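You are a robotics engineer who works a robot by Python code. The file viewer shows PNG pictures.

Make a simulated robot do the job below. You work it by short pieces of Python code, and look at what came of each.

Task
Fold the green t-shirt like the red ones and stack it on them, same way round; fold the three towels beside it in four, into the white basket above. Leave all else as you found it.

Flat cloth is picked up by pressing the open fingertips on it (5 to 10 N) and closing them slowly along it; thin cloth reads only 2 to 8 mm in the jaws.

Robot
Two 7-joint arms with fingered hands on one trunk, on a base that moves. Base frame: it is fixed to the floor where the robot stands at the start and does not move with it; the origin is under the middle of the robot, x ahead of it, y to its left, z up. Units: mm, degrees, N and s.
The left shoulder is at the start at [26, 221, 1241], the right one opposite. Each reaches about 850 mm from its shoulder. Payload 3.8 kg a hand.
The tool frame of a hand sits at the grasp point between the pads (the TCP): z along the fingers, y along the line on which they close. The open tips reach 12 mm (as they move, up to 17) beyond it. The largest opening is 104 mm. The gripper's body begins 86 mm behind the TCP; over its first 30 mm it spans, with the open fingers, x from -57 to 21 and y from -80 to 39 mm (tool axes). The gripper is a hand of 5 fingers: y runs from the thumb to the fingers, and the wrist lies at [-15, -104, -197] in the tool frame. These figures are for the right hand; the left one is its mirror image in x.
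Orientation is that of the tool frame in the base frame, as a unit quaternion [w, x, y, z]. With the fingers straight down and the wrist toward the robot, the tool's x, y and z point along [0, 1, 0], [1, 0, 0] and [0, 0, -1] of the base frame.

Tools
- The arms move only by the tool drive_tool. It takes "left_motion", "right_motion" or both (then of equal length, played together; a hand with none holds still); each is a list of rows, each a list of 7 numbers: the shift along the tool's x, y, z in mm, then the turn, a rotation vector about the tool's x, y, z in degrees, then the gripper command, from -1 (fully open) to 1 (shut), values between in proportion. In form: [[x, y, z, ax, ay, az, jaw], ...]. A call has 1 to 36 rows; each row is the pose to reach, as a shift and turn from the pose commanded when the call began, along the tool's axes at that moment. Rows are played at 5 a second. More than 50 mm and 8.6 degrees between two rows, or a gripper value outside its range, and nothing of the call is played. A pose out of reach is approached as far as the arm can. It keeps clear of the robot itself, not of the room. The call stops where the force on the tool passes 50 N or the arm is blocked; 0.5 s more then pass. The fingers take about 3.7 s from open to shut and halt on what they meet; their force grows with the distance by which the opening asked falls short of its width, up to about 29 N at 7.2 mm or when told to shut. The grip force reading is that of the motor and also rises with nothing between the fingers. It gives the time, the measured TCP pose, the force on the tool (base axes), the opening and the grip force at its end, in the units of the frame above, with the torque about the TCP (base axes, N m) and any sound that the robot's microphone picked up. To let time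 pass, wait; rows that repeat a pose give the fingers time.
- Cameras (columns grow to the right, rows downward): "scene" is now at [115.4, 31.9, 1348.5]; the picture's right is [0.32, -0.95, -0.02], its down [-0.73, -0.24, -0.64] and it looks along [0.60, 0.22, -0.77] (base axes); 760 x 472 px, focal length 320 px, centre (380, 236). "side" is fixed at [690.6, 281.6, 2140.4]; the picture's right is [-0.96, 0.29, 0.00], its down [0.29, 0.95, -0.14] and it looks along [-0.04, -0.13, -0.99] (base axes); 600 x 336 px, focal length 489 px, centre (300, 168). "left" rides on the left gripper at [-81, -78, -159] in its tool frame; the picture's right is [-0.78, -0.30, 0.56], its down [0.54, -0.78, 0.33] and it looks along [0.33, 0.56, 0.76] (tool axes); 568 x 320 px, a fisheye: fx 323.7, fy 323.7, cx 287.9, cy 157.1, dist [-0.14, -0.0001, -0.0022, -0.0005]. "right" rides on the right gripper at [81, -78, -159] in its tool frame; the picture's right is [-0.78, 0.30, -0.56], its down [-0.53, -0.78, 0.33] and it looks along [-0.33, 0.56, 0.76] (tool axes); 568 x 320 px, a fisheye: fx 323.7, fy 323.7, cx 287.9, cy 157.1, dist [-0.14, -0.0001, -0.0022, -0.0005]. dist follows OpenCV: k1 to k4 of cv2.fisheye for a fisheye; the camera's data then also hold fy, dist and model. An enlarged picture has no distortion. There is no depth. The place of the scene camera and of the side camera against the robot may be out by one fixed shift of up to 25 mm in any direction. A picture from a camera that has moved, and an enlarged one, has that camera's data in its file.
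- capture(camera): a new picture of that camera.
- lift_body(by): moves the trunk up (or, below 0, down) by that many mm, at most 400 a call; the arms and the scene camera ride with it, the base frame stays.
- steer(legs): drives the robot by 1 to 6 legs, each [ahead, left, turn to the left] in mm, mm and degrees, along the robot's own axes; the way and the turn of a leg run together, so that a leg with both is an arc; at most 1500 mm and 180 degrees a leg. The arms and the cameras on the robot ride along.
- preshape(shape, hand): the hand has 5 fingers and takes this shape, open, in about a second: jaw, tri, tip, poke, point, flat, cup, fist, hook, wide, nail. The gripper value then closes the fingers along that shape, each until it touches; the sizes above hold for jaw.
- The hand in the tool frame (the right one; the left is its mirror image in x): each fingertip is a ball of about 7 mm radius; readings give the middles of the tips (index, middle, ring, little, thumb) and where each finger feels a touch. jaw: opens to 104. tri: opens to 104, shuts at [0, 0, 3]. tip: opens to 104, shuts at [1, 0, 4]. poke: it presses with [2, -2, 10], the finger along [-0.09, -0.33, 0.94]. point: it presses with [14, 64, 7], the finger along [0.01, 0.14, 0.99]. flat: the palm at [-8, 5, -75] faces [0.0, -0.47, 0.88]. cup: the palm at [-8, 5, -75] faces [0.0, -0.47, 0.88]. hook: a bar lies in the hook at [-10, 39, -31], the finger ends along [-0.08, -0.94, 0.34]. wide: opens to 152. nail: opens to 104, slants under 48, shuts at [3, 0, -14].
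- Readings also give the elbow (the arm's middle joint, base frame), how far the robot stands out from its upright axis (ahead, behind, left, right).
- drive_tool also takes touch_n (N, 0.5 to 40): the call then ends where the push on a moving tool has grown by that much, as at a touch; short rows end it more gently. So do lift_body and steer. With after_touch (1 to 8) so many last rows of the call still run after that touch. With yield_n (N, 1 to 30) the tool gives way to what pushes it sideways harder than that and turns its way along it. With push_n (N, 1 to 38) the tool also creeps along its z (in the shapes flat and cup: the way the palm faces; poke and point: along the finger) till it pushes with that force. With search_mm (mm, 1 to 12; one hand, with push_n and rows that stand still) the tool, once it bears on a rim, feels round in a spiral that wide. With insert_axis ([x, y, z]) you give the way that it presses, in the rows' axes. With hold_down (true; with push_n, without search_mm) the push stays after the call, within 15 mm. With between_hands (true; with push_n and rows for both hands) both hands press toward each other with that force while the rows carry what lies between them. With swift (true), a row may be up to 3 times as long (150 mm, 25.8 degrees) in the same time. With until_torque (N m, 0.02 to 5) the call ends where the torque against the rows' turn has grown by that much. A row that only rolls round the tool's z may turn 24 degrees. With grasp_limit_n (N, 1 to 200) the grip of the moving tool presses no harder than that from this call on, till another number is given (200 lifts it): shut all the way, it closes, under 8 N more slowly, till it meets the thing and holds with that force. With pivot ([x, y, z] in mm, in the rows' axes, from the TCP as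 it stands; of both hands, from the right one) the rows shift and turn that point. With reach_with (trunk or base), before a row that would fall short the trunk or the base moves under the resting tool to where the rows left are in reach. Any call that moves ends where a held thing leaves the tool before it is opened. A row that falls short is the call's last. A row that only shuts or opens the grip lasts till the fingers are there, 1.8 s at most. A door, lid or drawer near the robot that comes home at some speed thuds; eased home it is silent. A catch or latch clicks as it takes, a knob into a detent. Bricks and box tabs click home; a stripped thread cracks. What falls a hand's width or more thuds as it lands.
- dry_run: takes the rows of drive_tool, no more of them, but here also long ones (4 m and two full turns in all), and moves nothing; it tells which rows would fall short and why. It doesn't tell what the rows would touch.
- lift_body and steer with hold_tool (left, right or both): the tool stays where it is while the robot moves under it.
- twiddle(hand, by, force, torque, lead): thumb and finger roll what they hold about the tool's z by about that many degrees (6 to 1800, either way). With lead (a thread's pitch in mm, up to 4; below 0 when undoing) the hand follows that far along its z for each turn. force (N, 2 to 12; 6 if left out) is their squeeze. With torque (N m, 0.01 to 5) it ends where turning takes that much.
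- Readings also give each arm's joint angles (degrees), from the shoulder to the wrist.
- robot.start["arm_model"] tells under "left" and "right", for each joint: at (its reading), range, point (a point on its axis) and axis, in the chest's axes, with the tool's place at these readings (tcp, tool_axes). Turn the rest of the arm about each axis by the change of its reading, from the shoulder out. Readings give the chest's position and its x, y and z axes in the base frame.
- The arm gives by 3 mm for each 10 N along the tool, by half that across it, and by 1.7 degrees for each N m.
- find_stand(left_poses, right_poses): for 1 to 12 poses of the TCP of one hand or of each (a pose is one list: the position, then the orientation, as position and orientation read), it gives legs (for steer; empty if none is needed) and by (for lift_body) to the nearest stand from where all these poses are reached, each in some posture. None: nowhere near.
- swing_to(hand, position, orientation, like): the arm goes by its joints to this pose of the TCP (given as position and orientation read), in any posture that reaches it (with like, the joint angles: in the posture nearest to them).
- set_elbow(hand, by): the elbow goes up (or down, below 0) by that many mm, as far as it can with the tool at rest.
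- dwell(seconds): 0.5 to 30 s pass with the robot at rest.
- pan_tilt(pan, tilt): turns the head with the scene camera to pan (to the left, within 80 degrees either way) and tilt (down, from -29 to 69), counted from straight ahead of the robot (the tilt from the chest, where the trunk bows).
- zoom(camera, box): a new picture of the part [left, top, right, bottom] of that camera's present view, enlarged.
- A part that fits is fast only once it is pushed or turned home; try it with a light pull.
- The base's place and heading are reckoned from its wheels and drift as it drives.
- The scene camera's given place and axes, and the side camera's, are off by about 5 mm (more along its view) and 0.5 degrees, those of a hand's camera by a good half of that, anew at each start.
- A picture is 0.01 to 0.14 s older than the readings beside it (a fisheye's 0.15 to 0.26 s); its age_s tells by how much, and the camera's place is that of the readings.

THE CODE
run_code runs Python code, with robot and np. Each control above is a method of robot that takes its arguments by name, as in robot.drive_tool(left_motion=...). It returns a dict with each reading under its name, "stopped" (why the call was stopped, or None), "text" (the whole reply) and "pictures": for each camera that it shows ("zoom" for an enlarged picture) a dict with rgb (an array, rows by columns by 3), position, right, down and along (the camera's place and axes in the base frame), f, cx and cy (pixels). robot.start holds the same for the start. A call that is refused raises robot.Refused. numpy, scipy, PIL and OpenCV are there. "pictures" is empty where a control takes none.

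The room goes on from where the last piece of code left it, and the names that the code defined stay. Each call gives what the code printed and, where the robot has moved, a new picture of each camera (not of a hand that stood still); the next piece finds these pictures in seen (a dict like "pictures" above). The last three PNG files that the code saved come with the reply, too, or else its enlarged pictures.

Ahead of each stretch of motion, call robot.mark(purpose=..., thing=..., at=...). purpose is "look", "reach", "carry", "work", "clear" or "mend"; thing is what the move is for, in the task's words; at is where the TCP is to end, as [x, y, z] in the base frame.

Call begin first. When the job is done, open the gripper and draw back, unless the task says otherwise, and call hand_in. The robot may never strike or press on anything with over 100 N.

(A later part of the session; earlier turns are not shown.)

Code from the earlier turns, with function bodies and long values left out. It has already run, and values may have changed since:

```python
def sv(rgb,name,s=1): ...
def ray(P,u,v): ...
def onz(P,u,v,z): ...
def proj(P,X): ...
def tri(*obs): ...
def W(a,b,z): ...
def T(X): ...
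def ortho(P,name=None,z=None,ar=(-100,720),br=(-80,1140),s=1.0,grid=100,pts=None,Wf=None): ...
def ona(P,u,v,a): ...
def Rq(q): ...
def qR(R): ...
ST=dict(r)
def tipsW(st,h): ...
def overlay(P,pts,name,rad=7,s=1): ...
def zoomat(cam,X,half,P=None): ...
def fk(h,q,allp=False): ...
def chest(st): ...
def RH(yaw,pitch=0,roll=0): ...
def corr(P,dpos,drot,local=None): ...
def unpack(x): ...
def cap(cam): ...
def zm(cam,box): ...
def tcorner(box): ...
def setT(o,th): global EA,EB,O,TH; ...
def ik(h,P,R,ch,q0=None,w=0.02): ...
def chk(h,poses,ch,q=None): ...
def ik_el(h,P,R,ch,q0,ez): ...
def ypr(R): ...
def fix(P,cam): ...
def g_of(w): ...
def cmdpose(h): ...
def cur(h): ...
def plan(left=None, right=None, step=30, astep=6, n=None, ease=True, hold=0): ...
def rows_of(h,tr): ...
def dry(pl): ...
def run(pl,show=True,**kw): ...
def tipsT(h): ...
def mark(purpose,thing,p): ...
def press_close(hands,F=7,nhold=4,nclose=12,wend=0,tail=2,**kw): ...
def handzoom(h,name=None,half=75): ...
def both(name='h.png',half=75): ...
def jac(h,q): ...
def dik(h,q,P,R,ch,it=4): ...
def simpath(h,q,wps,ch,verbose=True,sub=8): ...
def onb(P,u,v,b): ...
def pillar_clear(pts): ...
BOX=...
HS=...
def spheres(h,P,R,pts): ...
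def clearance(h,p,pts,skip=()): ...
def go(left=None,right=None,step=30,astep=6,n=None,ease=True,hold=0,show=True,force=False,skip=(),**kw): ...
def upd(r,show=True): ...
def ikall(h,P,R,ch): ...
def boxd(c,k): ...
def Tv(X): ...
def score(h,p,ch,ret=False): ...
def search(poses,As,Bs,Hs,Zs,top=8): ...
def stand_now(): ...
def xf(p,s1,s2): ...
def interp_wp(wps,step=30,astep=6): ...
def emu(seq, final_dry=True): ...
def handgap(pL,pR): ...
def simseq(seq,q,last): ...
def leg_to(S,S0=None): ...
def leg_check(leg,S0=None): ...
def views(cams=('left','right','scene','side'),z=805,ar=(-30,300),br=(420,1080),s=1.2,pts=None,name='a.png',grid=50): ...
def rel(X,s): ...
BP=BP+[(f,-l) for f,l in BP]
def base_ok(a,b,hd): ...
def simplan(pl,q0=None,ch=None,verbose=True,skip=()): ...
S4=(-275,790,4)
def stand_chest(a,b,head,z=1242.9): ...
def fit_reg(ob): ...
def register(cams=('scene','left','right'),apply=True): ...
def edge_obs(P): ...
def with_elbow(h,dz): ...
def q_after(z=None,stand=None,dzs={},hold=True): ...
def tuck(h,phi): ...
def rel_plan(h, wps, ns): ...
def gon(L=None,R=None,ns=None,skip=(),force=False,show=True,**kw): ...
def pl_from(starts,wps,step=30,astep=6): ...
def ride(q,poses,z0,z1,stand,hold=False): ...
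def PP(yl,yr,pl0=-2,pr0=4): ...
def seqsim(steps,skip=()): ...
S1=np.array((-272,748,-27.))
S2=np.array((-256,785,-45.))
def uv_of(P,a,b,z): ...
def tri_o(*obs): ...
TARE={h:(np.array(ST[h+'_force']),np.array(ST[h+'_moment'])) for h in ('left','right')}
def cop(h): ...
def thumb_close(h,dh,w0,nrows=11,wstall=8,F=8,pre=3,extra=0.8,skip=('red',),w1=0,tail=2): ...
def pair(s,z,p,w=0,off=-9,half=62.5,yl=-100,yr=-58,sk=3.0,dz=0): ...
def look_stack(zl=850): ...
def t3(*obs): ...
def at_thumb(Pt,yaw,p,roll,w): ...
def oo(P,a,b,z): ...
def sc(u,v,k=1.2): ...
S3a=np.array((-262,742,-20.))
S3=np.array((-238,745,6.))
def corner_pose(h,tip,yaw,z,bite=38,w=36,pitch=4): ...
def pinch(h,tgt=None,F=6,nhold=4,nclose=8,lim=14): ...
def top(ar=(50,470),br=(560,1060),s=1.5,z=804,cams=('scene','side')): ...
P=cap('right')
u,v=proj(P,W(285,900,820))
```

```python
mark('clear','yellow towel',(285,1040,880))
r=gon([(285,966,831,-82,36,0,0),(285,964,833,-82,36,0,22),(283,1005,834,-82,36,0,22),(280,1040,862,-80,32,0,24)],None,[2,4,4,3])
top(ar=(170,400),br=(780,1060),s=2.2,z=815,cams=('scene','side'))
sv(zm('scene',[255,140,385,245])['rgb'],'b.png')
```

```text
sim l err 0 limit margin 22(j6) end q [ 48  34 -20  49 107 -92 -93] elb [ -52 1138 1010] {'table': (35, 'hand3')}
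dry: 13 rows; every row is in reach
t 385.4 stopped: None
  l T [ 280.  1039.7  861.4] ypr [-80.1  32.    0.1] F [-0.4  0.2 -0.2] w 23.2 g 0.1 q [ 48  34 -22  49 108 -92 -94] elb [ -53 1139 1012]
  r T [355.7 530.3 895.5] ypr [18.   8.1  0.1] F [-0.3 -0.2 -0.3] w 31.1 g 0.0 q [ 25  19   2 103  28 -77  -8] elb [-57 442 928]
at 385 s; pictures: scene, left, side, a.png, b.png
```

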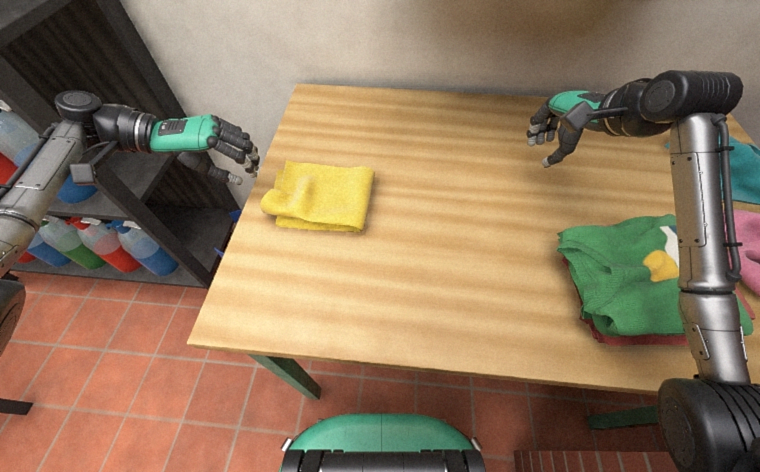

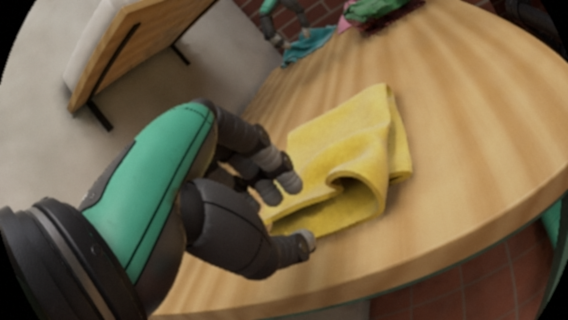

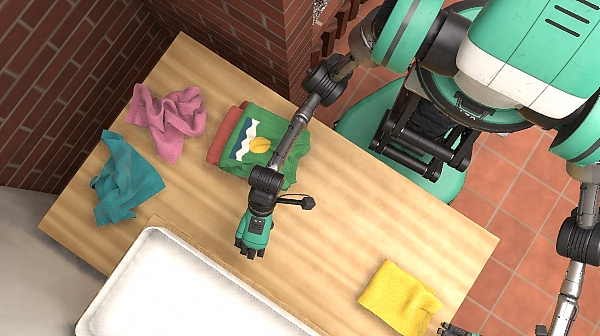

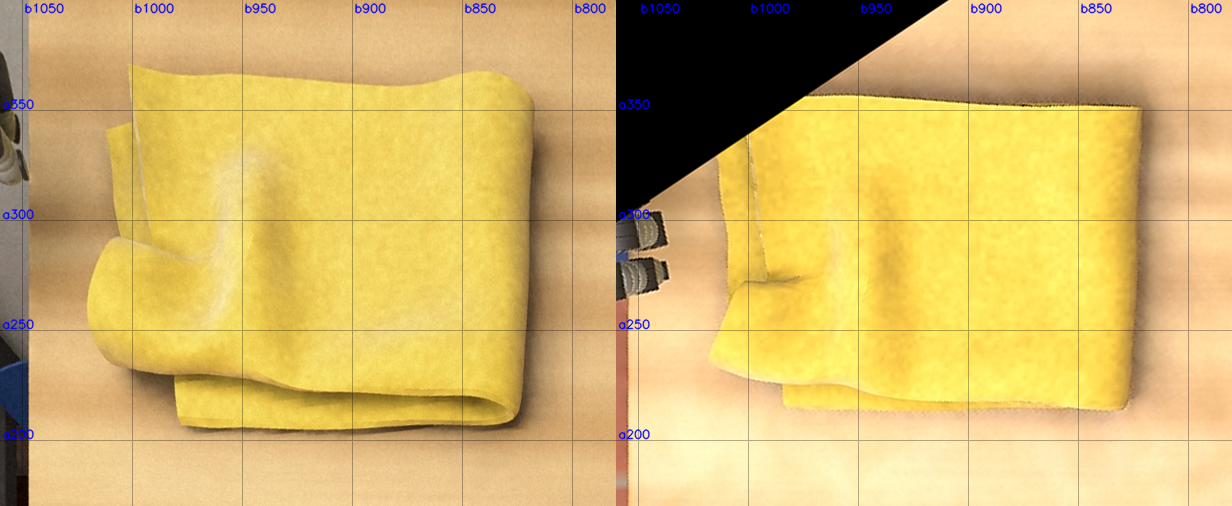

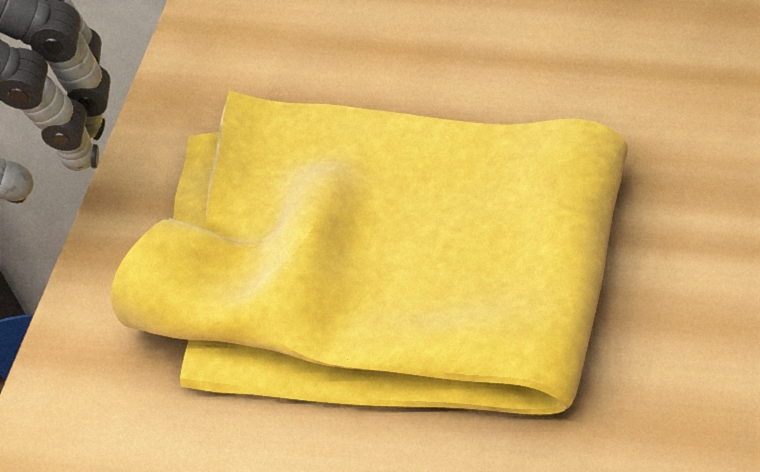

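```python
sv(zm('left',[240,70,430,250])['rgb'],'h.png')
sv(zm('side',[345,245,460,336])['rgb'],'b.png')
```

```text
at 385 s; pictures: h.png, b.png
```

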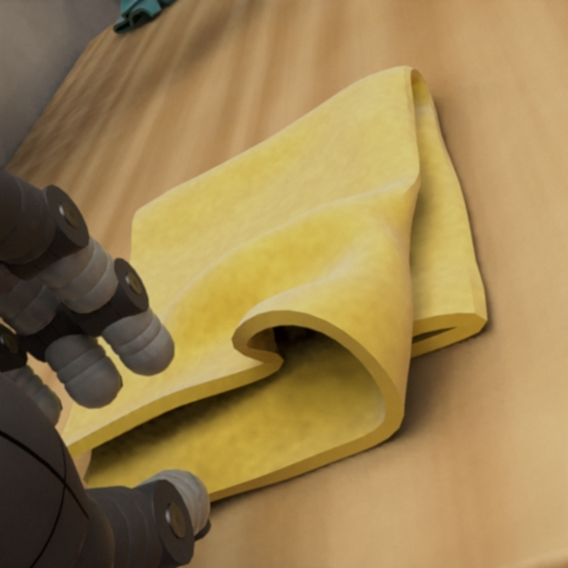

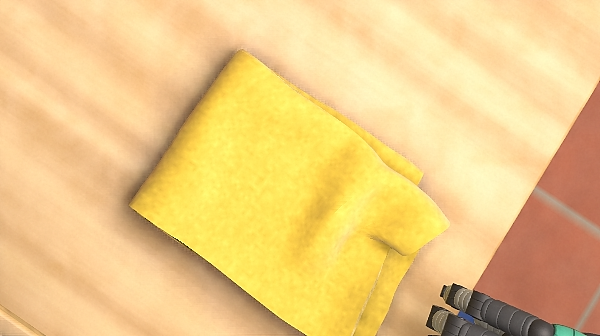

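```python
Pz=zm('side',[60,210,330,336]); 
i1=ortho(Pz,None,z=1193,ar=(380,700),br=(300,860),s=1.5,grid=50); i2=ortho(Pz,None,z=1137,ar=(380,700),br=(300,860),s=1.5,grid=50)
sv(np.hstack([i1,i2]),'a.png')
ch=stand_chest(*stand_now(),z=1384); print(T(ch[0]))
for yaw in (0,30,60,80,90):
  for pitch in (0,20,40,60):
    print('yaw',yaw,'p',pitch,[ (b,z,int(score('right',(550,b,z,yaw,pitch,0),ch))) for b,z in ((420,1165),(600,1165),(590,1300),(760,1300),(600,1390))])
```

```text
[-294.4  740.3 1384. ]
yaw 0 p 0 [(420, 1165, -99), (600, 1165, -99), (590, 1300, -99), (760, 1300, -99), (600, 1390, -99)]
yaw 0 p 20 [(420, 1165, -99), (600, 1165, -99), (590, 1300, 1), (760, 1300, -99), (600, 1390, -99)]
yaw 0 p 40 [(420, 1165, 15), (600, 1165, 15), (590, 1300, 29), (760, 1300, 10), (600, 1390, 27)]
yaw 0 p 60 [(420, 1165, 14), (600, 1165, 14), (590, 1300, 32), (760, 1300, 17), (600, 1390, 34)]
yaw 30 p 0 [(420, 1165, -99), (600, 1165, -99), (590, 1300, -99), (760, 1300, -99), (600, 1390, -99)]
yaw 30 p 20 [(420, 1165, -99), (600, 1165, -99), (590, 1300, -99), (760, 1300, -99), (600, 1390, -99)]
yaw 30 p 40 [(420, 1165, -99), (600, 1165, -99), (590, 1300, 13), (760, 1300, -99), (600, 1390, 8)]
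yaw 30 p 60 [(420, 1165, -99), (600, 1165, -99), (590, 1300, 18), (760, 1300, 13), (600, 1390, 21)]
yaw 60 p 0 [(420, 1165, -99), (600, 1165, -99), (590, 1300, -99), (760, 1300, -99), (600, 1390, -99)]
yaw 60 p 20 [(420, 1165, -99), (600, 1165, -99), (590, 1300, -99), (760, 1300, -99), (600, 1390, -99)]
yaw 60 p 40 [(420, 1165, -99), (600, 1165, -99), (590, 1300, -99), (760, 1300, -99), (600, 1390, -99)]
yaw 60 p 60 [(420, 1165, -99), (600, 1165, -99), (590, 1300, -99), (760, 1300, -99), (600, 1390, -99)]
yaw 80 p 0 [(420, 1165, -99), (600, 1165, -99), (590, 1300, -99), (760, 1300, -99), (600, 1390, -99)]
yaw 80 p 20 [(420, 1165, -99), (600, 1165, -99), (590, 1300, -99), (760, 1300, -99), (600, 1390, -99)]
yaw 80 p 40 [(420, 1165, -99), (600, 1165, -99), (590, 1300, -99), (760, 1300, -99), (600, 1390, -99)]
yaw 80 p 60 [(420, 1165, -99), (600, 1165, -99), (590, 1300, -99), (760, 1300, -99), (600, 1390, -99)]
yaw 90 p 0 [(420, 1165, -99), (600, 1165, -99), (590, 1300, -99), (760, 1300, -99), (600, 1390, -99)]
yaw 90 p 20 [(420, 1165, -99), (600, 1165, -99), (590, 1300, -99), (760, 1300, -99), (600, 1390, -99)]
yaw 90 p 40 [(420, 1165, -99), (600, 1165, -99), (590, 1300, -99), (760, 1300, -99), (600, 1390, -99)]
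yaw 90 p 60 [(420, 1165, -99), (600, 1165, -99), (590, 1300, -99), (760, 1300, -99), (600, 1390, -99)]
at 385 s; pictures: a.png
```

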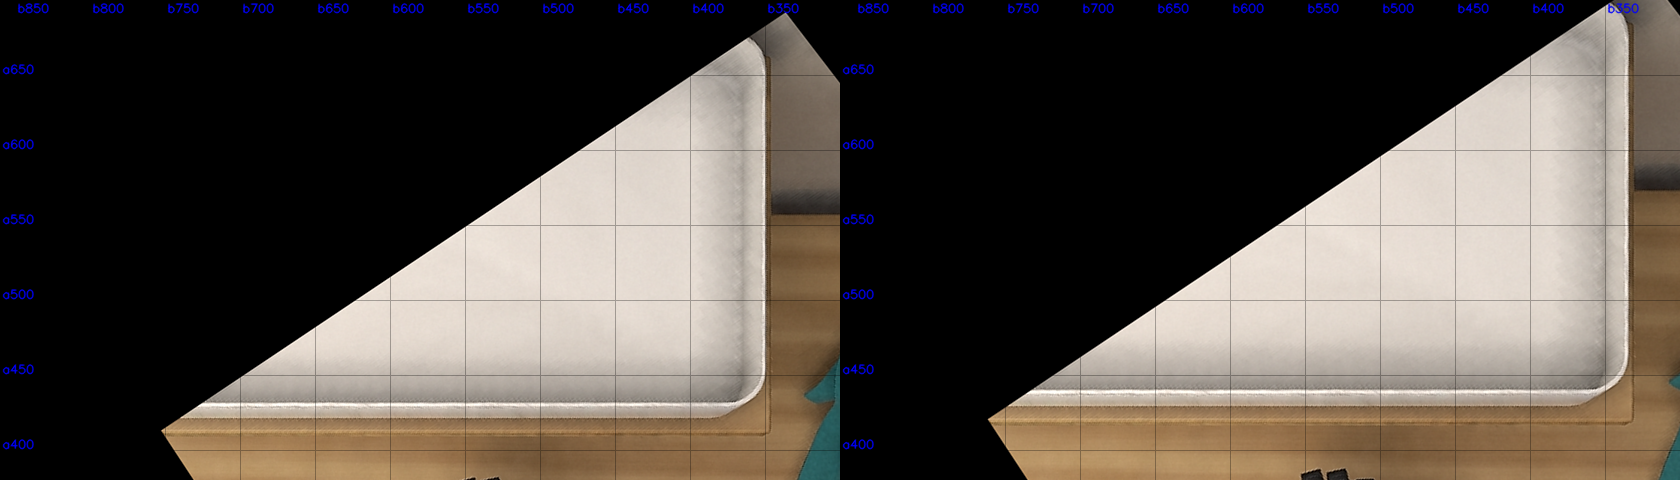

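```python
print(S1,S2,S3,S4,S3a); print(BP); print(HS)
sv(zm('side',[320,20,520,200])['rgb'],'a.png')
sv(zm('scene',[230,330,560,472])['rgb'],'b.png')
print(robot.start['text'][:2500])
```

```text
[-272.  748.  -27.] [-256.  785.  -45.] [-238.  745.    6.] (-275, 790, 4) [-262.  742.  -20.]
[(215, 0), (214, 75), (212, 150), (205, 225), (185, 265), (160, 297), (100, 295), (40, 287), (-110, 212), (-300, 130), (-380, 0), (215, 0), (214, -75), (212, -150), (205, -225), (185, -265), (160, -297), (100, -295), (40, -287), (-110, -212), (-300, -130), (-380, 0)]
[((-17, 30, -60), 38), ((-17, -5, -100), 42), ((-15, -45, -125), 42), ((0, -55, -70), 20), ((85, -85, -168), 23), ((-45, -104, -197), 42), ((15, -104, -197), 42), ((50, -80, -162), 14)]
clock: 0.0
left_position: [484.9, 249.3, 963.8]
left_orientation: [-0.002, 0.706, 0.708, -0.002]
left_force: [0.0, 0.0, 0.0]
left_moment: [0.0, 0.0, 0.0]
left_width: 103.7
left_grasp_force: 0.0
left_shape: jaw
left_fingertips: [[-5.5, 58.6, 3.5], [10.9, 59.6, 4.6], [27.5, 59.6, -0.7], [43.1, 56.8, -19.1], [-0.1, -59.4, 2.2]]
left_joint angles: [15.6, 23.3, -3.7, 119.2, 19.4, -91.7, 14.3]
left_elbow: [113.2, 335.1, 984.9]
right_position: [410.1, -123.6, 1037.0]
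right_orientation: [-0.003, 0.704, 0.71, 0.001]
right_force: [0.0, 0.0, 0.0]
right_moment: [0.0, 0.0, 0.0]
right_width: 103.7
right_grasp_force: 0.1
right_shape: jaw
right_fingertips: [[6.3, 57.6, 3.0], [-11.3, 59.9, 3.5], [-27.0, 59.3, 0.0], [-43.1, 57.1, -18.7], [-0.6, -59.1, 2.3]]
right_joint angles: [45.2, 44.9, -43.4, 135.4, 36.0, -101.7, 59.6]
right_elbow: [189.8, -413.1, 1090.9]
trunk travel left (down, up): [-314.0, 142.0]
robot x, y, heading: [-1.8, 0.7, -0.2]
stands out: [560.0, 380.0, 400.0, 480.0]
chest position: [-13.9, -0.0, 1242.9]
chest axes: [[0.9985, 0.0, -0.055], [0.0, 1.0, 0.0], [0.055, 0.0, 0.9985]]
head pan, tilt: [18.9, 47.5]
at 385 s; pictures: a.png, b.png
```

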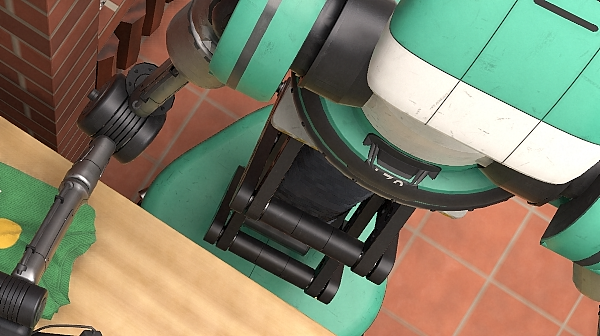

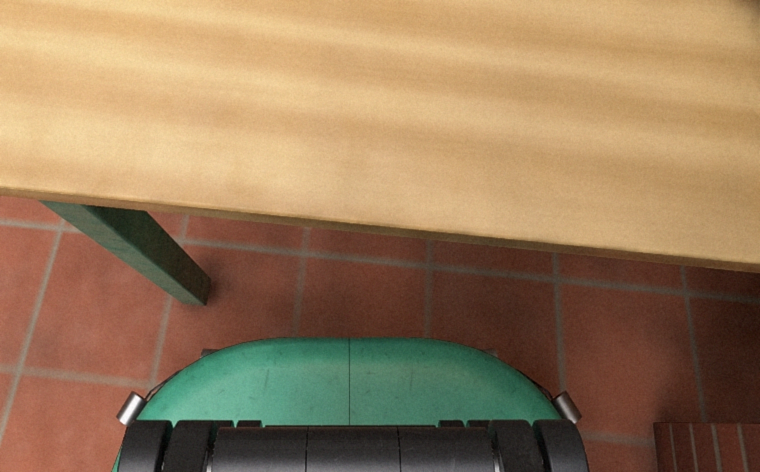

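```python
def minpitch(h,a,b,z,ch,yaws=(-20,-10,0,10,20),thr=6):
    for p in range(0,75,5):
        for y in sorted(yaws,key=abs):
            s_=score(h,(a,b,z,y,p,0),ch)
            if s_>=thr: return (p,y)
    return None
for S in (stand_now(),(-215,715,0),(-170,665,0)):
  print(np.round(S),round(base_ok(*S)))
  for cz in (1320,1384):
    ch=stand_chest(*S,z=cz)
    for h,bs in (('right',(435,580,725)),('left',(725,))):
      for b in bs:
        print('  ',cz,h,b,[minpitch(h,a,b,z,ch,yaws=(0,10,-10)) for a,z in ((480,1170),(500,1200),(560,1250),(620,1290),(560,1370))])
```

```text
[-246.  745.    6.] 76
   1320 right 435 [(0, 0), (5, 0), (20, -10), (55, -10), (30, 0)]
   1320 right 580 [(0, 0), (0, 0), (20, 0), (50, 0), (30, 0)]
   1320 right 725 [(0, 10), (10, 0), (30, 0), None, (40, 0)]
   1320 left 725 [(20, 0), (25, -10), None, None, None]
   1384 right 435 [(0, 0), (5, 0), (25, -10), None, (30, -10)]
   1384 right 580 [(0, 0), (5, 0), (25, 0), None, (30, 0)]
   1384 right 725 [(5, 10), (15, 0), (35, 10), None, (40, 0)]
   1384 left 725 [(30, 0), (35, -10), None, None, None]
[-215  715    0] 43
   1320 right 435 [(0, 0), (0, 0), (20, 0), (45, 0), (25, -10)]
   1320 right 580 [(0, 0), (0, 0), (20, 0), (45, 0), (30, 0)]
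   1320 right 725 [(5, 0), (10, 0), (30, 0), None, (40, 0)]
   1320 left 725 [(0, 0), (5, -10), (25, -10), None, (35, 0)]
   1384 right 435 [(0, 0), (5, 0), (20, -10), None, (25, -10)]
   1384 right 580 [(0, 0), (5, 0), (25, 0), None, (30, 0)]
   1384 right 725 [(5, 10), (15, 0), (35, 10), None, (40, 0)]
   1384 left 725 [(5, 0), (10, 0), (35, 0), None, (35, -10)]
[-170  665    0] 34
   1320 right 435 [(0, 0), (0, 0), (5, 0), (25, 0), (15, 0)]
   1320 right 580 [(0, 0), (0, 0), (10, 0), (30, 0), (15, 0)]
   1320 right 725 [(0, 0), (0, 10), (20, 10), (45, 10), (30, 0)]
   1320 left 725 [(0, 0), (0, 0), (10, 0), (30, 0), (20, 0)]
   1384 right 435 [(0, 0), (0, 0), (5, 0), (30, 0), (15, 0)]
   1384 right 580 [(0, 0), (0, 0), (10, 0), (35, 0), (15, 0)]
   1384 right 725 [(0, 0), (5, 0), (25, 10), None, (30, 0)]
   1384 left 725 [(0, 0), (0, 0), (10, 0), (35, 0), (20, 0)]
at 385 s; pictures: none, as the robot has not moved
```

```python
print(cur('right'))
Rin=[(330,640,905,45,10,0,40),(292,790,885,74,14,0,44),(283,838,838,82,15,0,44)]
for bb in (435,580,725):
  print('=========',bb)
  seqsim([('move',None,Rin),('move',None,[(283,840,815,82,15,0,44),(283,840,815,82,28,0,0)]),
    ('move',None,[(283,860,880,80,22,0,0),(270,870,1000,62,15,0,0)]),('lift',140),
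    ('move',None,[(240,800,1260,30,25,0,0),(280,(bb+800)/2,1385,10,38,0,0),(450,bb,1395,0,45,0,0),(590,bb,1330,0,50,0,0),(560,bb,1250,0,35,0,0),(505,bb,1200,0,15,0,0),(485,bb,1168,0,5,0,0)])])
```

```text
[355.7 530.3 895.5  18.    8.1   0.1  32. ]
========= 435
-- move 
sim r err 0 limit margin 26(j2) end q [ 37   4 -23  79  56 -74 -54] elb [-11 539 939] {'pillar': (48, 'upper'), 'table': (65, 'hand0'), 'red': (46, 'upper'), 'red2': (15, 'upper')}
sim l err 0 limit margin 22(j6) end q [ 49  33 -22  49 108 -92 -94] elb [ -52 1139 1013] {}
-- move 
sim r err 0 limit margin 25(j2) end q [ 31   3 -17  75  68 -67 -69] elb [-35 539 924] {'table': (30, 'hand3'), 'red2': (17, 'upper')}
sim l err 0 limit margin 22(j6) end q [ 49  33 -22  49 108 -92 -94] elb [ -52 1139 1013] {}
-- move 
sim r err 0 limit margin 22(j2) end q [ 43   0 -26 101  37 -83 -15] elb [ 12 564 960] {'table': (30, 'hand3'), 'red2': (19, 'upper')}
sim l err 0 limit margin 22(j6) end q [ 49  33 -22  49 108 -92 -94] elb [ -52 1139 1013] {}
-- lift 140
  ride right e0 [ 40  -1 -26  92  39 -79 -18] [  -7  562 1122]
  ride left e0 [  61   23  -28   13  103  -97 -109] [ -17 1093 1221]
-- move 
sim r err 0 limit margin 14(j6) end q [ 66  18   0  48  13 -74  -7] elb [  58  463 1242] {'shelf': (60, 'hand0'), 'basket': (-2, 'hand0')}
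sim l err 0 limit margin 9(j4) end q [  62   23  -28   12  103  -97 -109] elb [ -16 1092 1223] {}
   NOT OK
========= 580
-- move 
sim r err 0 limit margin 26(j2) end q [ 37   4 -23  79  56 -74 -54] elb [-11 539 939] {'pillar': (48, 'upper'), 'table': (65, 'hand0'), 'red': (46, 'upper'), 'red2': (15, 'upper')}
sim l err 0 limit margin 22(j6) end q [ 49  33 -22  49 108 -92 -94] elb [ -52 1139 1013] {}
-- move 
sim r err 0 limit margin 25(j2) end q [ 31   3 -17  75  68 -67 -69] elb [-35 539 924] {'table': (30, 'hand3'), 'red2': (17, 'upper')}
sim l err 0 limit margin 22(j6) end q [ 49  33 -22  49 108 -92 -94] elb [ -52 1139 1013] {}
-- move 
sim r err 0 limit margin 22(j2) end q [ 43   0 -26 101  37 -83 -15] elb [ 12 564 960] {'table': (30, 'hand3'), 'red2': (19, 'upper')}
sim l err 0 limit margin 22(j6) end q [ 49  33 -22  49 108 -92 -94] elb [ -52 1139 1013] {}
-- lift 140
  ride right e0 [ 40  -1 -26  92  39 -79 -18] [  -7  562 1122]
  ride left e0 [  61   23  -28   13  103  -97 -109] [ -17 1093 1221]
-- move 
sim r err 0 limit margin 15(j6) end q [ 65   7 -10  52   7 -75   9] elb [  62  521 1232] {'shelf': (60, 'hand0'), 'basket': (-2, 'hand0')}
sim l err 0 limit margin 9(j4) end q [  62   23  -28   12  103  -97 -109] elb [ -16 1092 1223] {}
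   NOT OK
========= 725
-- move 
sim r err 0 limit margin 26(j2) end q [ 37   4 -23  79  56 -74 -54] elb [-11 539 939] {'pillar': (48, 'upper'), 'table': (65, 'hand0'), 'red': (46, 'upper'), 'red2': (15, 'upper')}
sim l err 0 limit margin 22(j6) end q [ 49  33 -22  49 108 -92 -94] elb [ -52 1139 1013] {}
-- move 
sim r err 0 limit margin 25(j2) end q [ 31   3 -17  75  68 -67 -69] elb [-35 539 924] {'table': (30, 'hand3'), 'red2': (17, 'upper')}
sim l err 0 limit margin 22(j6) end q [ 49  33 -22  49 108 -92 -94] elb [ -52 1139 1013] {}
-- move 
sim r err 0 limit margin 22(j2) end q [ 43   0 -26 101  37 -83 -15] elb [ 12 564 960] {'table': (30, 'hand3'), 'red2': (19, 'upper')}
sim l err 0 limit margin 22(j6) end q [ 49  33 -22  49 108 -92 -94] elb [ -52 1139 1013] {}
-- lift 140
  ride right e0 [ 40  -1 -26  92  39 -79 -18] [  -7  562 1122]
  ride left e0 [  61   23  -28   13  103  -97 -109] [ -17 1093 1221]
-- move 
sim r err 0 limit margin 15(j2) end q [ 74  -7 -16  34   0 -69  22] elb [  63  599 1279] {'shelf': (60, 'hand0'), 'basket': (-2, 'hand0')}
sim l err 0 limit margin 9(j4) end q [  62   23  -28   12  103  -97 -109] elb [ -16 1092 1223] {}
   NOT OK
at 385 s; pictures: none, as the robot has not moved
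```

```python
BOX['basket']=((424,348,1132),(436,815,1195)); BOX['bskR']=((424,346,1132),(678,358,1195)); BOX['bskL']=((424,806,1132),(678,818,1195)); BOX['bskF']=((666,346,1132),(680,818,1195))
Lw=[(270,1045,885,-60,22,0,30),(250,1040,900,-35,10,0,36),(240,1035,905,-20,4,0,36)]
for dz in (80,100):
 for bb in (435,725):
  print('=========',dz,bb)
  seqsim([('lift',dz),('move',Lw,[(330,650,955,45,10,0,40),(292,790,900,74,14,0,44),(283,838,838,82,15,0,44)]),('move',None,[(283,840,815,82,15,0,44),(283,840,815,82,28,0,0)]),
    ('move',None,[(283,860,880,80,22,0,0),(270,870,1000,62,18,0,0),(245,830,1150,40,25,0,0),(235,(bb+2*800)/3,1280,22,38,0,0),(290,(2*bb+800)/3,1380,8,50,0,0),(450,bb,1390,0,55,0,0),(590,bb,1330,0,55,0,0)]),('move',None,[(560,bb,1250,0,35,0,0),(505,bb,1200,0,15,0,0),(485,bb,1168,0,5,0,0)])])
```

```text
========= 80 435
-- lift 80
  ride left e0 [ 52  30 -24  36 106 -94 -99] [ -43 1122 1116]
  ride right e0 [ 24  19   1  98  28 -75  -9] [ -61  445 1017]
-- move 
sim l err 0 limit margin 21(j6) end q [ 21  51 -29 103  52 -53   3] elb [-178 1193 1086] {}
sim r err 0 limit margin 23(j2) end q [ 34   0 -22  60  59 -65 -68] elb [ -24  554 1029] {'pillar': (51, 'upper'), 'shelf': (39, 'hand0'), 'basket': (57, 'hand1'), 'table': (65, 'hand0')}
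-- move 
sim r err 0 limit margin 21(j2) end q [ 32  -1 -15  50  73 -62 -88] elb [ -31  559 1025] {'table': (30, 'hand3')}
sim l err 0 limit margin 40(j4) end q [ 21  51 -29 103  52 -53   3] elb [-178 1193 1086] {}
-- move 
sim r err 0 limit margin 6(j4) end q [ 75  14   8  49  19 -33 -20] elb [  83  481 1206] {'table': (30, 'hand3')}
sim l err 0 limit margin 40(j4) end q [ 21  51 -29 103  52 -53   3] elb [-178 1193 1086] {}
-- move 
sim r err 0 limit margin 32(j6) end q [ 73  16   5  52   8 -82  -9] elb [  80  473 1198] {'shelf': (60, 'hand0'), 'basket': (17, 'hand3'), 'bskR': (31, 'hand0')}
sim l err 0 limit margin 40(j4) end q [ 21  51 -29 103  52 -53   3] elb [-178 1193 1086] {}
========= 80 725
-- lift 80
  ride left e0 [ 52  30 -24  36 106 -94 -99] [ -43 1122 1116]
  ride right e0 [ 24  19   1  98  28 -75  -9] [ -61  445 1017]
-- move 
sim l err 0 limit margin 21(j6) end q [ 21  51 -29 103  52 -53   3] elb [-178 1193 1086] {}
sim r err 0 limit margin 23(j2) end q [ 34   0 -22  60  59 -65 -68] elb [ -24  554 1029] {'pillar': (51, 'upper'), 'shelf': (39, 'hand0'), 'basket': (57, 'hand1'), 'table': (65, 'hand0')}
-- move 
sim r err 0 limit margin 21(j2) end q [ 32  -1 -15  50  73 -62 -88] elb [ -31  559 1025] {'table': (30, 'hand3')}
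sim l err 0 limit margin 40(j4) end q [ 21  51 -29 103  52 -53   3] elb [-178 1193 1086] {}
-- move 
sim r err 0 limit margin 14(j4) end q [ 82  -6 -18  37 -28 -33  41] elb [  83  597 1240] {'table': (30, 'hand3')}
sim l err 0 limit margin 40(j4) end q [ 21  51 -29 103  52 -53   3] elb [-178 1193 1086] {}
-- move 
sim r err 0 limit margin 14(j2) end q [ 79  -9 -10  41  -5 -78  19] elb [  79  606 1227] {'shelf': (60, 'hand0'), 'basket': (17, 'hand3'), 'bskL': (66, 'hand0')}
sim l err 0 limit margin 40(j4) end q [ 21  51 -29 103  52 -53   3] elb [-178 1193 1086] {}
========= 100 435
-- lift 100
  ride left e0 [  54   28  -25   31  105  -94 -101] [ -39 1116 1145]
  ride right e0 [ 24  19   1  96  27 -75  -9] [ -63  446 1040]
-- move 
sim l err 0 limit margin 20(j6) end q [ 20  49 -30 100  51 -51   2] elb [-180 1186 1101] {}
sim r err 0 limit margin 22(j2) end q [ 35  -1 -22  53  60 -63 -73] elb [ -23  561 1056] {'pillar': (52, 'upper'), 'shelf': (22, 'hand0'), 'basket': (46, 'hand0'), 'table': (65, 'hand0')}
-- move 
sim r err 0 limit margin 19(j2) end q [ 35  -3 -13  40  75 -61 -95] elb [ -23  567 1057] {'table': (30, 'hand3')}
sim l err 0 limit margin 44(j4) end q [ 20  49 -30 100  51 -51   2] elb [-180 1186 1101] {}
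-- move 
sim r err 0 limit margin 5(j4) end q [ 72  14   8  48  21 -30 -21] elb [  76  480 1219] {'table': (30, 'hand3')}
sim l err 0 limit margin 44(j4) end q [ 20  49 -30 100  51 -51   2] elb [-180 1186 1101] {}
-- move 
sim r err 0 limit margin 35(j6) end q [ 70  16   5  51   8 -80  -9] elb [  73  473 1211] {'shelf': (60, 'hand0'), 'basket': (17, 'hand3'), 'bskR': (31, 'hand0')}
sim l err 0 limit margin 44(j4) end q [ 20  49 -30 100  51 -51   2] elb [-180 1186 1101] {}
========= 100 725
-- lift 100
  ride left e0 [  54   28  -25   31  105  -94 -101] [ -39 1116 1145]
  ride right e0 [ 24  19   1  96  27 -75  -9] [ -63  446 1040]
-- move 
sim l err 0 limit margin 20(j6) end q [ 20  49 -30 100  51 -51   2] elb [-180 1186 1101] {}
sim r err 0 limit margin 22(j2) end q [ 35  -1 -22  53  60 -63 -73] elb [ -23  561 1056] {'pillar': (52, 'upper'), 'shelf': (22, 'hand0'), 'basket': (46, 'hand0'), 'table': (65, 'hand0')}
-- move 
sim r err 0 limit margin 19(j2) end q [ 35  -3 -13  40  75 -61 -95] elb [ -23  567 1057] {'table': (30, 'hand3')}
sim l err 0 limit margin 44(j4) end q [ 20  49 -30 100  51 -51   2] elb [-180 1186 1101] {}
-- move 
sim r err 0 limit margin 13(j4) end q [ 80  -7 -16  36 -33 -30  44] elb [  76  599 1254] {'table': (30, 'hand3')}
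sim l err 0 limit margin 44(j4) end q [ 20  49 -30 100  51 -51   2] elb [-180 1186 1101] {}
-- move 
sim r err 0 limit margin 13(j2) end q [ 77 -10  -8  39  -7 -76  18] elb [  72  609 1241] {'shelf': (60, 'hand0'), 'basket': (17, 'hand3'), 'bskL': (66, 'hand0')}
sim l err 0 limit margin 44(j4) end q [ 20  49 -30 100  51 -51   2] elb [-180 1186 1101] {}
at 385 s; pictures: none, as the robot has not moved
```

```python
mark('reach','yellow towel',(283,840,818))
r=go([(270,1045,880,-60,22,0,30),(250,1040,890,-35,10,0,36),(240,1035,895,-20,4,0,36)],[(335,640,905,45,10,0,40),(294,785,890,74,14,0,44),(284,836,846,83,15,0,44)],step=32)
print(tipsT('right'))
top(ar=(170,400),br=(760,1040),s=2.2,z=815,cams=('scene','right'))
handzoom('right','h.png',half=80)
```

```text
sim l err 0 limit margin 25(j6) end q [ 26  58 -23 114  56 -61   9] elb [-165 1216 1033] {}
sim r err 0 limit margin 26(j2) end q [ 37   4 -23  79  57 -75 -54] elb [ -7 538 942] {'pillar': (48, 'upper'), 'table': (68, 'upper'), 'red': (44, 'upper'), 'red2': (15, 'upper')}
dry: 14 rows; every row is in reach
t 388.6 stopped: None
  l T [ 240.7 1035.1  895.3] ypr [-19.6   4.1  -0.2] F [-0.3  0.4 -0.1] w 34.8 g 0.0 q [ 26  58 -23 114  56 -61   9] elb [-165 1216 1033]
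  r T [282.3 835.6 845.2] ypr [83.1 14.7 -0.2] F [-0.4 -0.3  0. ] w 42.1 g 0.1 q [ 41  12 -33  80  66 -68 -50] elb [  8 504 955]
[[279.5 865.3 848.2]
 [296.5 862.8 848.5]
 [312.3 861.  851.8]
 [327.5 856.7 864.6]
 [279.3 807.1 834.5]]
at 389 s; pictures: scene, right, left, side, a.png, h.png
```

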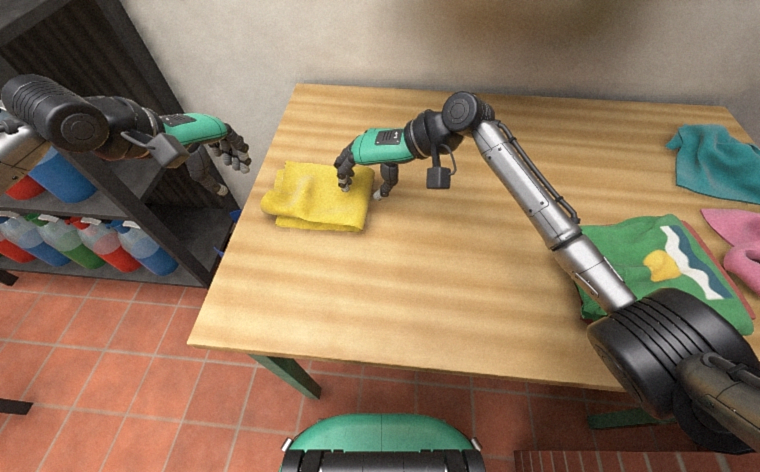

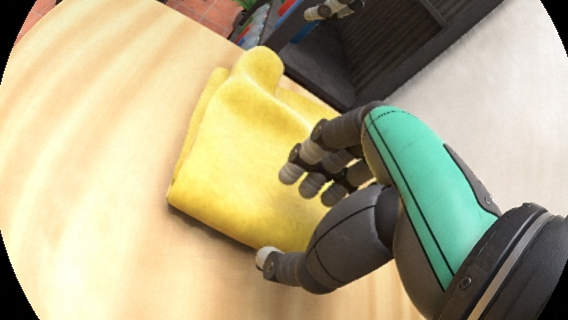

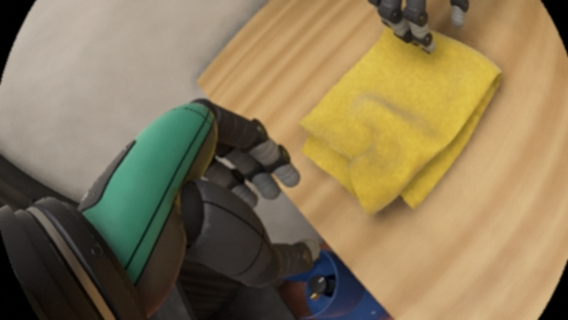

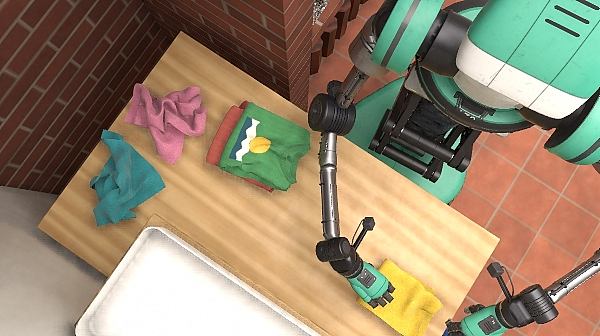

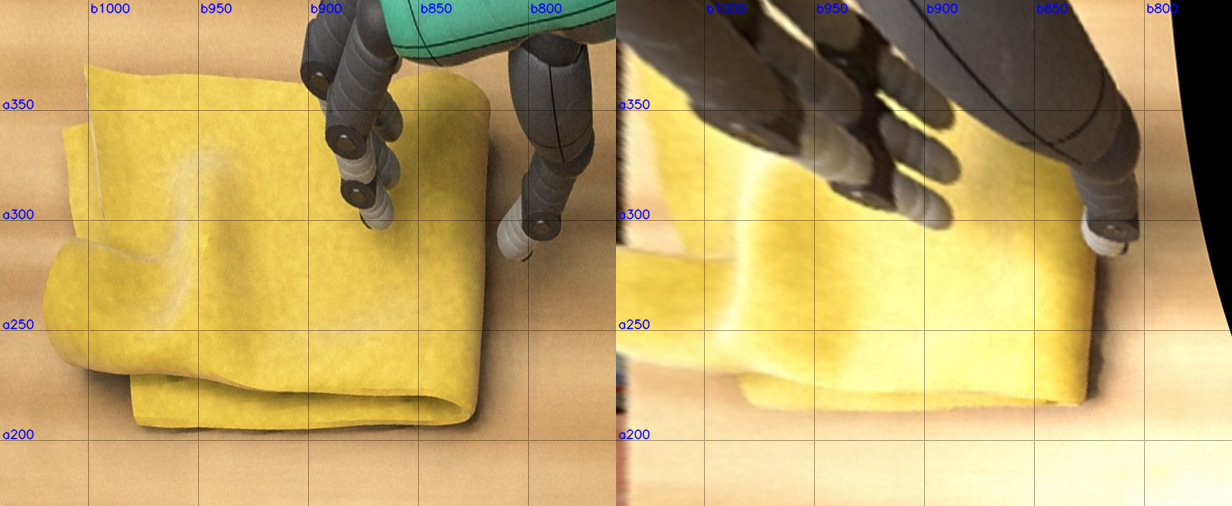

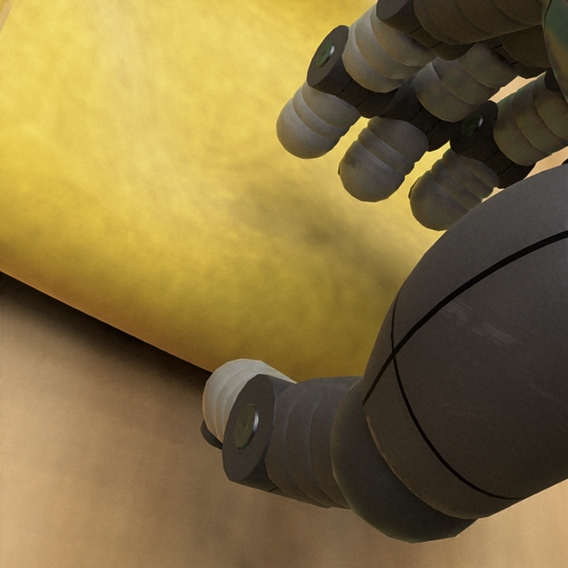

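```python
def edge_close(h,dh,w0,wstall=16,frac=0.5,nrows=10,F=7,pre=0,skip=(),tail=2,dh1=None,lim=14):
    # dh: finger height minus thumb height (+: thumb on the table); frac: share of the closing made by the thumb
    c=cur(h); R=RH(*c[3:6]); s0=w0+14; X0=W(*c[:3]); dh1=dh if dh1 is None else dh1
    Pt=X0+R@np.array([0,-s0/2,3.]); Pf=X0+R@np.array([0,s0/2,3.]); d=Pf-Pt; d[2]=0; L0=np.linalg.norm(d); d/=L0
    zl=min(Pt[2],Pf[2]); tr=[]
    for w in [w0]*pre+list(np.linspace(w0,0,nrows+1)[1:])+[0]*tail:
        we=max(w,wstall); s=we+14; dd=dh+(dh1-dh)*(w0-we)/(w0-wstall); p=np.degrees(np.arcsin(dd/s)); R=RH(c[3],p,c[5]); Lh=s*np.cos(np.radians(p))
        X=Pt+d*frac*(L0-Lh); X[2]=zl if dd>0 else zl-dd
        X=X-R@np.array([0,-s/2,3.]); tr.append(np.r_[T(X),c[3],p,c[5],w])
    pl={h:np.array(tr)}; print(np.round(pl[h][[0,pre+nrows//2,-1]],1))
    ok,_=simplan(pl,skip=skip)
    if not ok: raise RuntimeError('near')
    return run(pl,push_n=F,grasp_limit_n=lim)
def press(h,t=None,F=7,n=5,**kw):
    c=cur(h); t=c.copy() if t is None else np.array(t,float)
    r=run({h:np.array([c+(t-c)*min(1,(i+1)/2) for i in range(n)])},push_n=F,hold_down=True,**kw)
    print(cop(h)); print(tipsT(h)); return r
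def tare(h): TARE[h]=(np.array(ST[h+'_force']),np.array(ST[h+'_moment']))
tare('right')
mark('reach','yellow towel',(283,840,820))
c=cur('right'); t=np.array([283,839,826,84,15,0,44.])
r=run({'right':np.array([c+(t-c)*f for f in (0.5,0.85,1,1,1,1)])},push_n=7,hold_down=True)
print(cop('right')); print(tipsT('right'))
handzoom('right','h.png',half=70)
```

```text
t 390.2 stopped: None
  l T [ 239.1 1034.7  896. ] ypr [-19.7   4.1  -0.2] F [-0.2  0.1 -0.2] w 34.8 g 0.0 q [ 26  58 -23 114  56 -61   9] elb [-166 1217 1033]
  r T [284.1 839.6 823.4] ypr [83.9 14.9 -0.1] F [-1.3 -1.8  6.5] w 43.7 g 0.0 q [ 41  10 -34  76  66 -67 -54] elb [  8 511 954]
   ['right_touch: [-, -, -, -, [4.4, -33.2, 11.5]]']
(array([ 0.7,  0.1, -6.7]), np.float64(4.1), np.float64(-29.2))
[[281.  869.1 826.5]
 [297.6 867.6 827. ]
 [313.8 865.3 830.1]
 [329.2 861.1 842.8]
 [281.5 811.  812.6]]
at 390 s; pictures: scene, right, side, h.png
```

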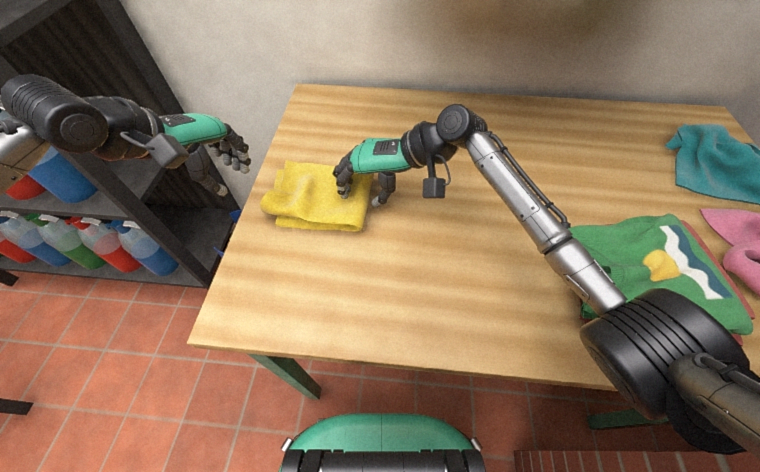

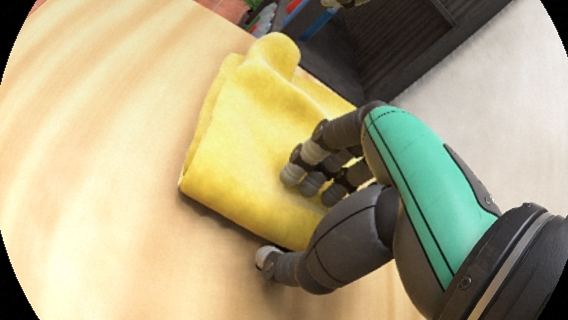

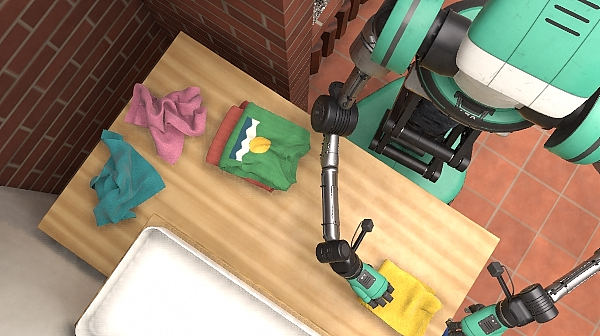

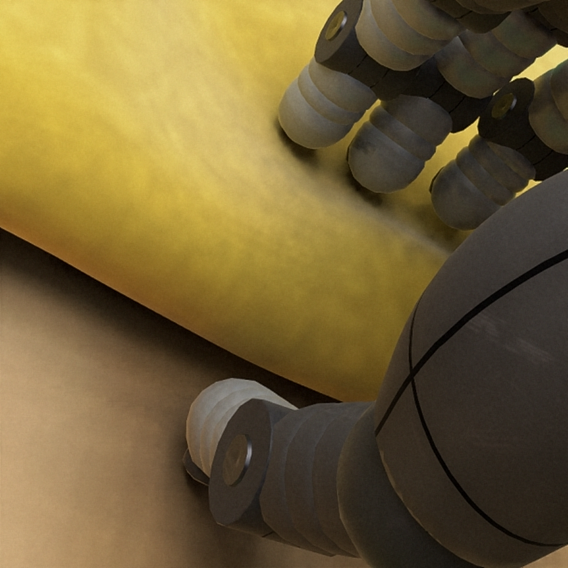

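```python
mark('work','yellow towel',(283,842,820))
r=edge_close('right',12.5,44,wstall=16,frac=0.6,nrows=11,F=7,pre=1,dh1=11.5)
print(cop('right')); print(tipsT('right'))
handzoom('right','h.png',half=80)
sv(zm('scene',[255,135,415,245])['rgb'],'b.png')
```

```text
[[284.4 840.2 820.3  83.9  12.4  -0.1  44. ]
 [284.6 842.2 819.7  83.9  20.   -0.1  20. ]
 [284.6 842.5 819.6  83.9  22.5  -0.1   0. ]]
sim r err 0 limit margin 32(j2) end q [ 37  10 -30  74  73 -63 -62] elb [ -7 510 944] {'table': (43, 'hand3'), 'red': (68, 'upper'), 'red2': (15, 'upper')}
t 393.3 stopped: None
  l T [ 239.1 1034.7  896.1] ypr [-19.7   4.1  -0.2] F [-0.4  0.1  0.1] w 34.8 g 0.1 q [ 26  58 -23 114  57 -61   9] elb [-166 1217 1033]
  r T [284.2 844.  821.2] ypr [84.2 23.1 -0.2] F [-0.3 -0.2  8.1] w 17.0 g 13.5 q [ 37  10 -30  74  74 -64 -63] elb [ -7 511 943]
(array([-0.1,  3.3, -7.4]), np.float64(3.4), np.float64(-1.4))
[[279.2 860.4 824.4]
 [297.4 857.8 824.9]
 [313.7 853.5 825.7]
 [326.9 845.6 836.7]
 [281.3 836.5 818.7]]
at 393 s; pictures: scene, right, side, h.png, b.png
```

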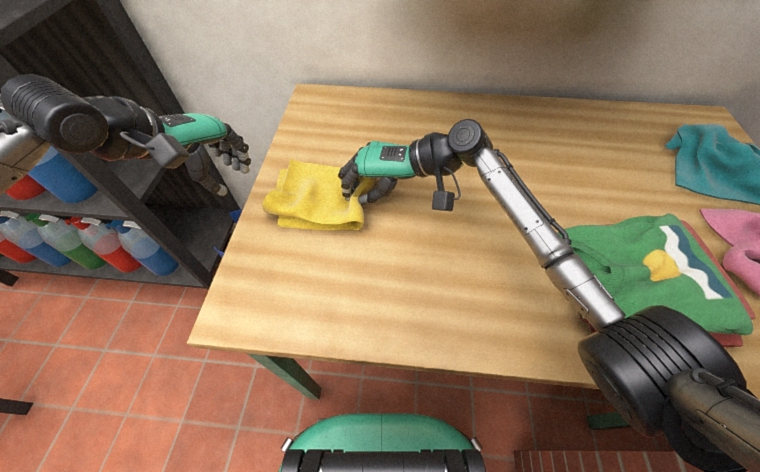

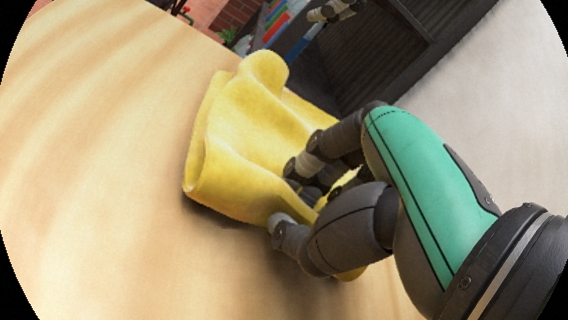

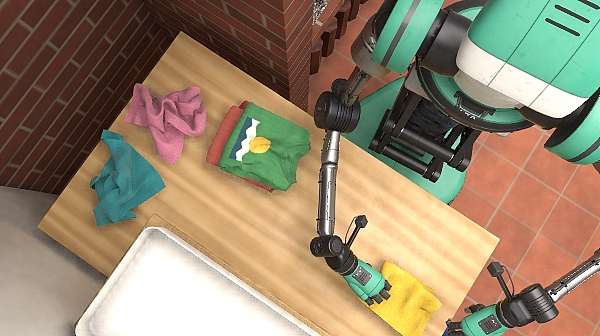

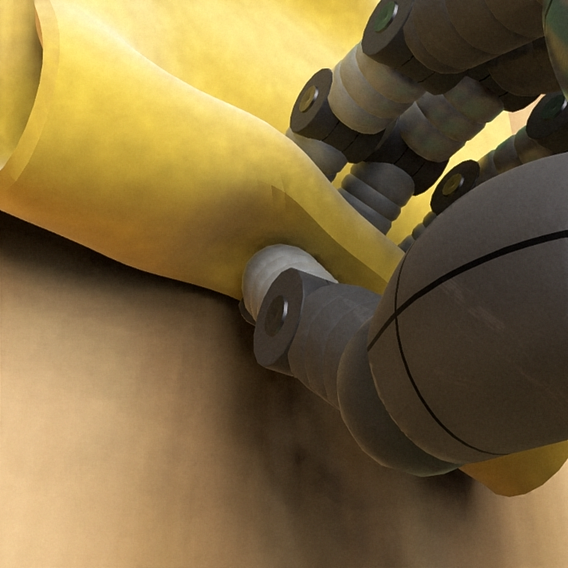

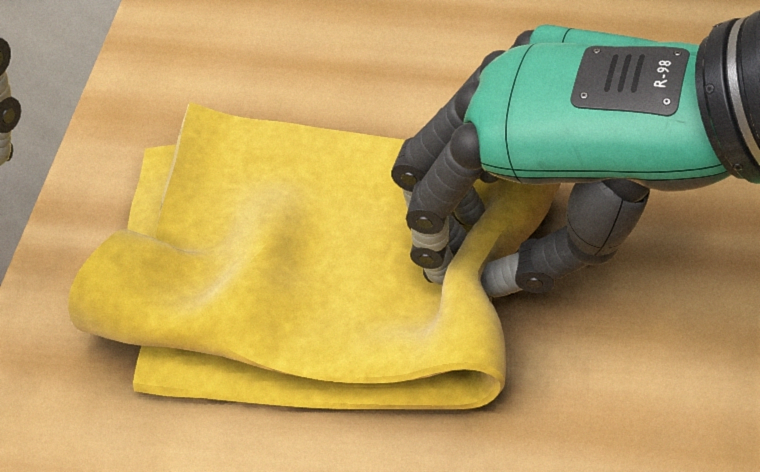

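```python
mark('carry','yellow towel',(485,440,1168))
r=go(None,[(284,850,860,84,22,0,0),(285,875,930,78,18,0,0)],step=20,show=False)
print(r['stopped'],ST['right_width'])
if r['stopped'] is None and ST['right_width']>10:
    r=upd(robot.lift_body(by=80))
P=cap('left'); u,v=proj(P,W(285,890,930)); print(u,v)
sv(zm('left',[max(0,u-110),max(0,v-110),u+110,v+110])['rgb'],'g.png')
P=cap('scene'); u,v=proj(P,W(285,880,930)); sv(zm('scene',[u-110,v-80,u+110,v+80])['rgb'],'b.png')
```

```text
sim r err 0 limit margin 31(j2) end q [ 46   8 -33  86  61 -69 -35] elb [ 25 522 971] {'table': (50, 'hand3'), 'red': (68, 'upper'), 'red2': (15, 'upper')}
dry: 8 rows; every row is in reach
None 11.9
t 397.0 stopped: None
  l T [ 240.1 1035.2  974.6] ypr [-19.6   4.   -0.3] F [-0.4  0.2  0. ] w 34.8 g 0.1 q [ 25  54 -24 109  56 -62   6] elb [-169 1204 1106]
  r T [ 285.   874.7 1006.2] ypr [77.9 17.9  0.2] F [ 0.2  0.1 -0.6] w 11.6 g 13.6 q [ 46  10 -37  80  66 -65 -37] elb [  21  516 1070]
407.8410189164373 62.489403139509434
at 398 s; pictures: scene, right, left, side, g.png, b.png
```

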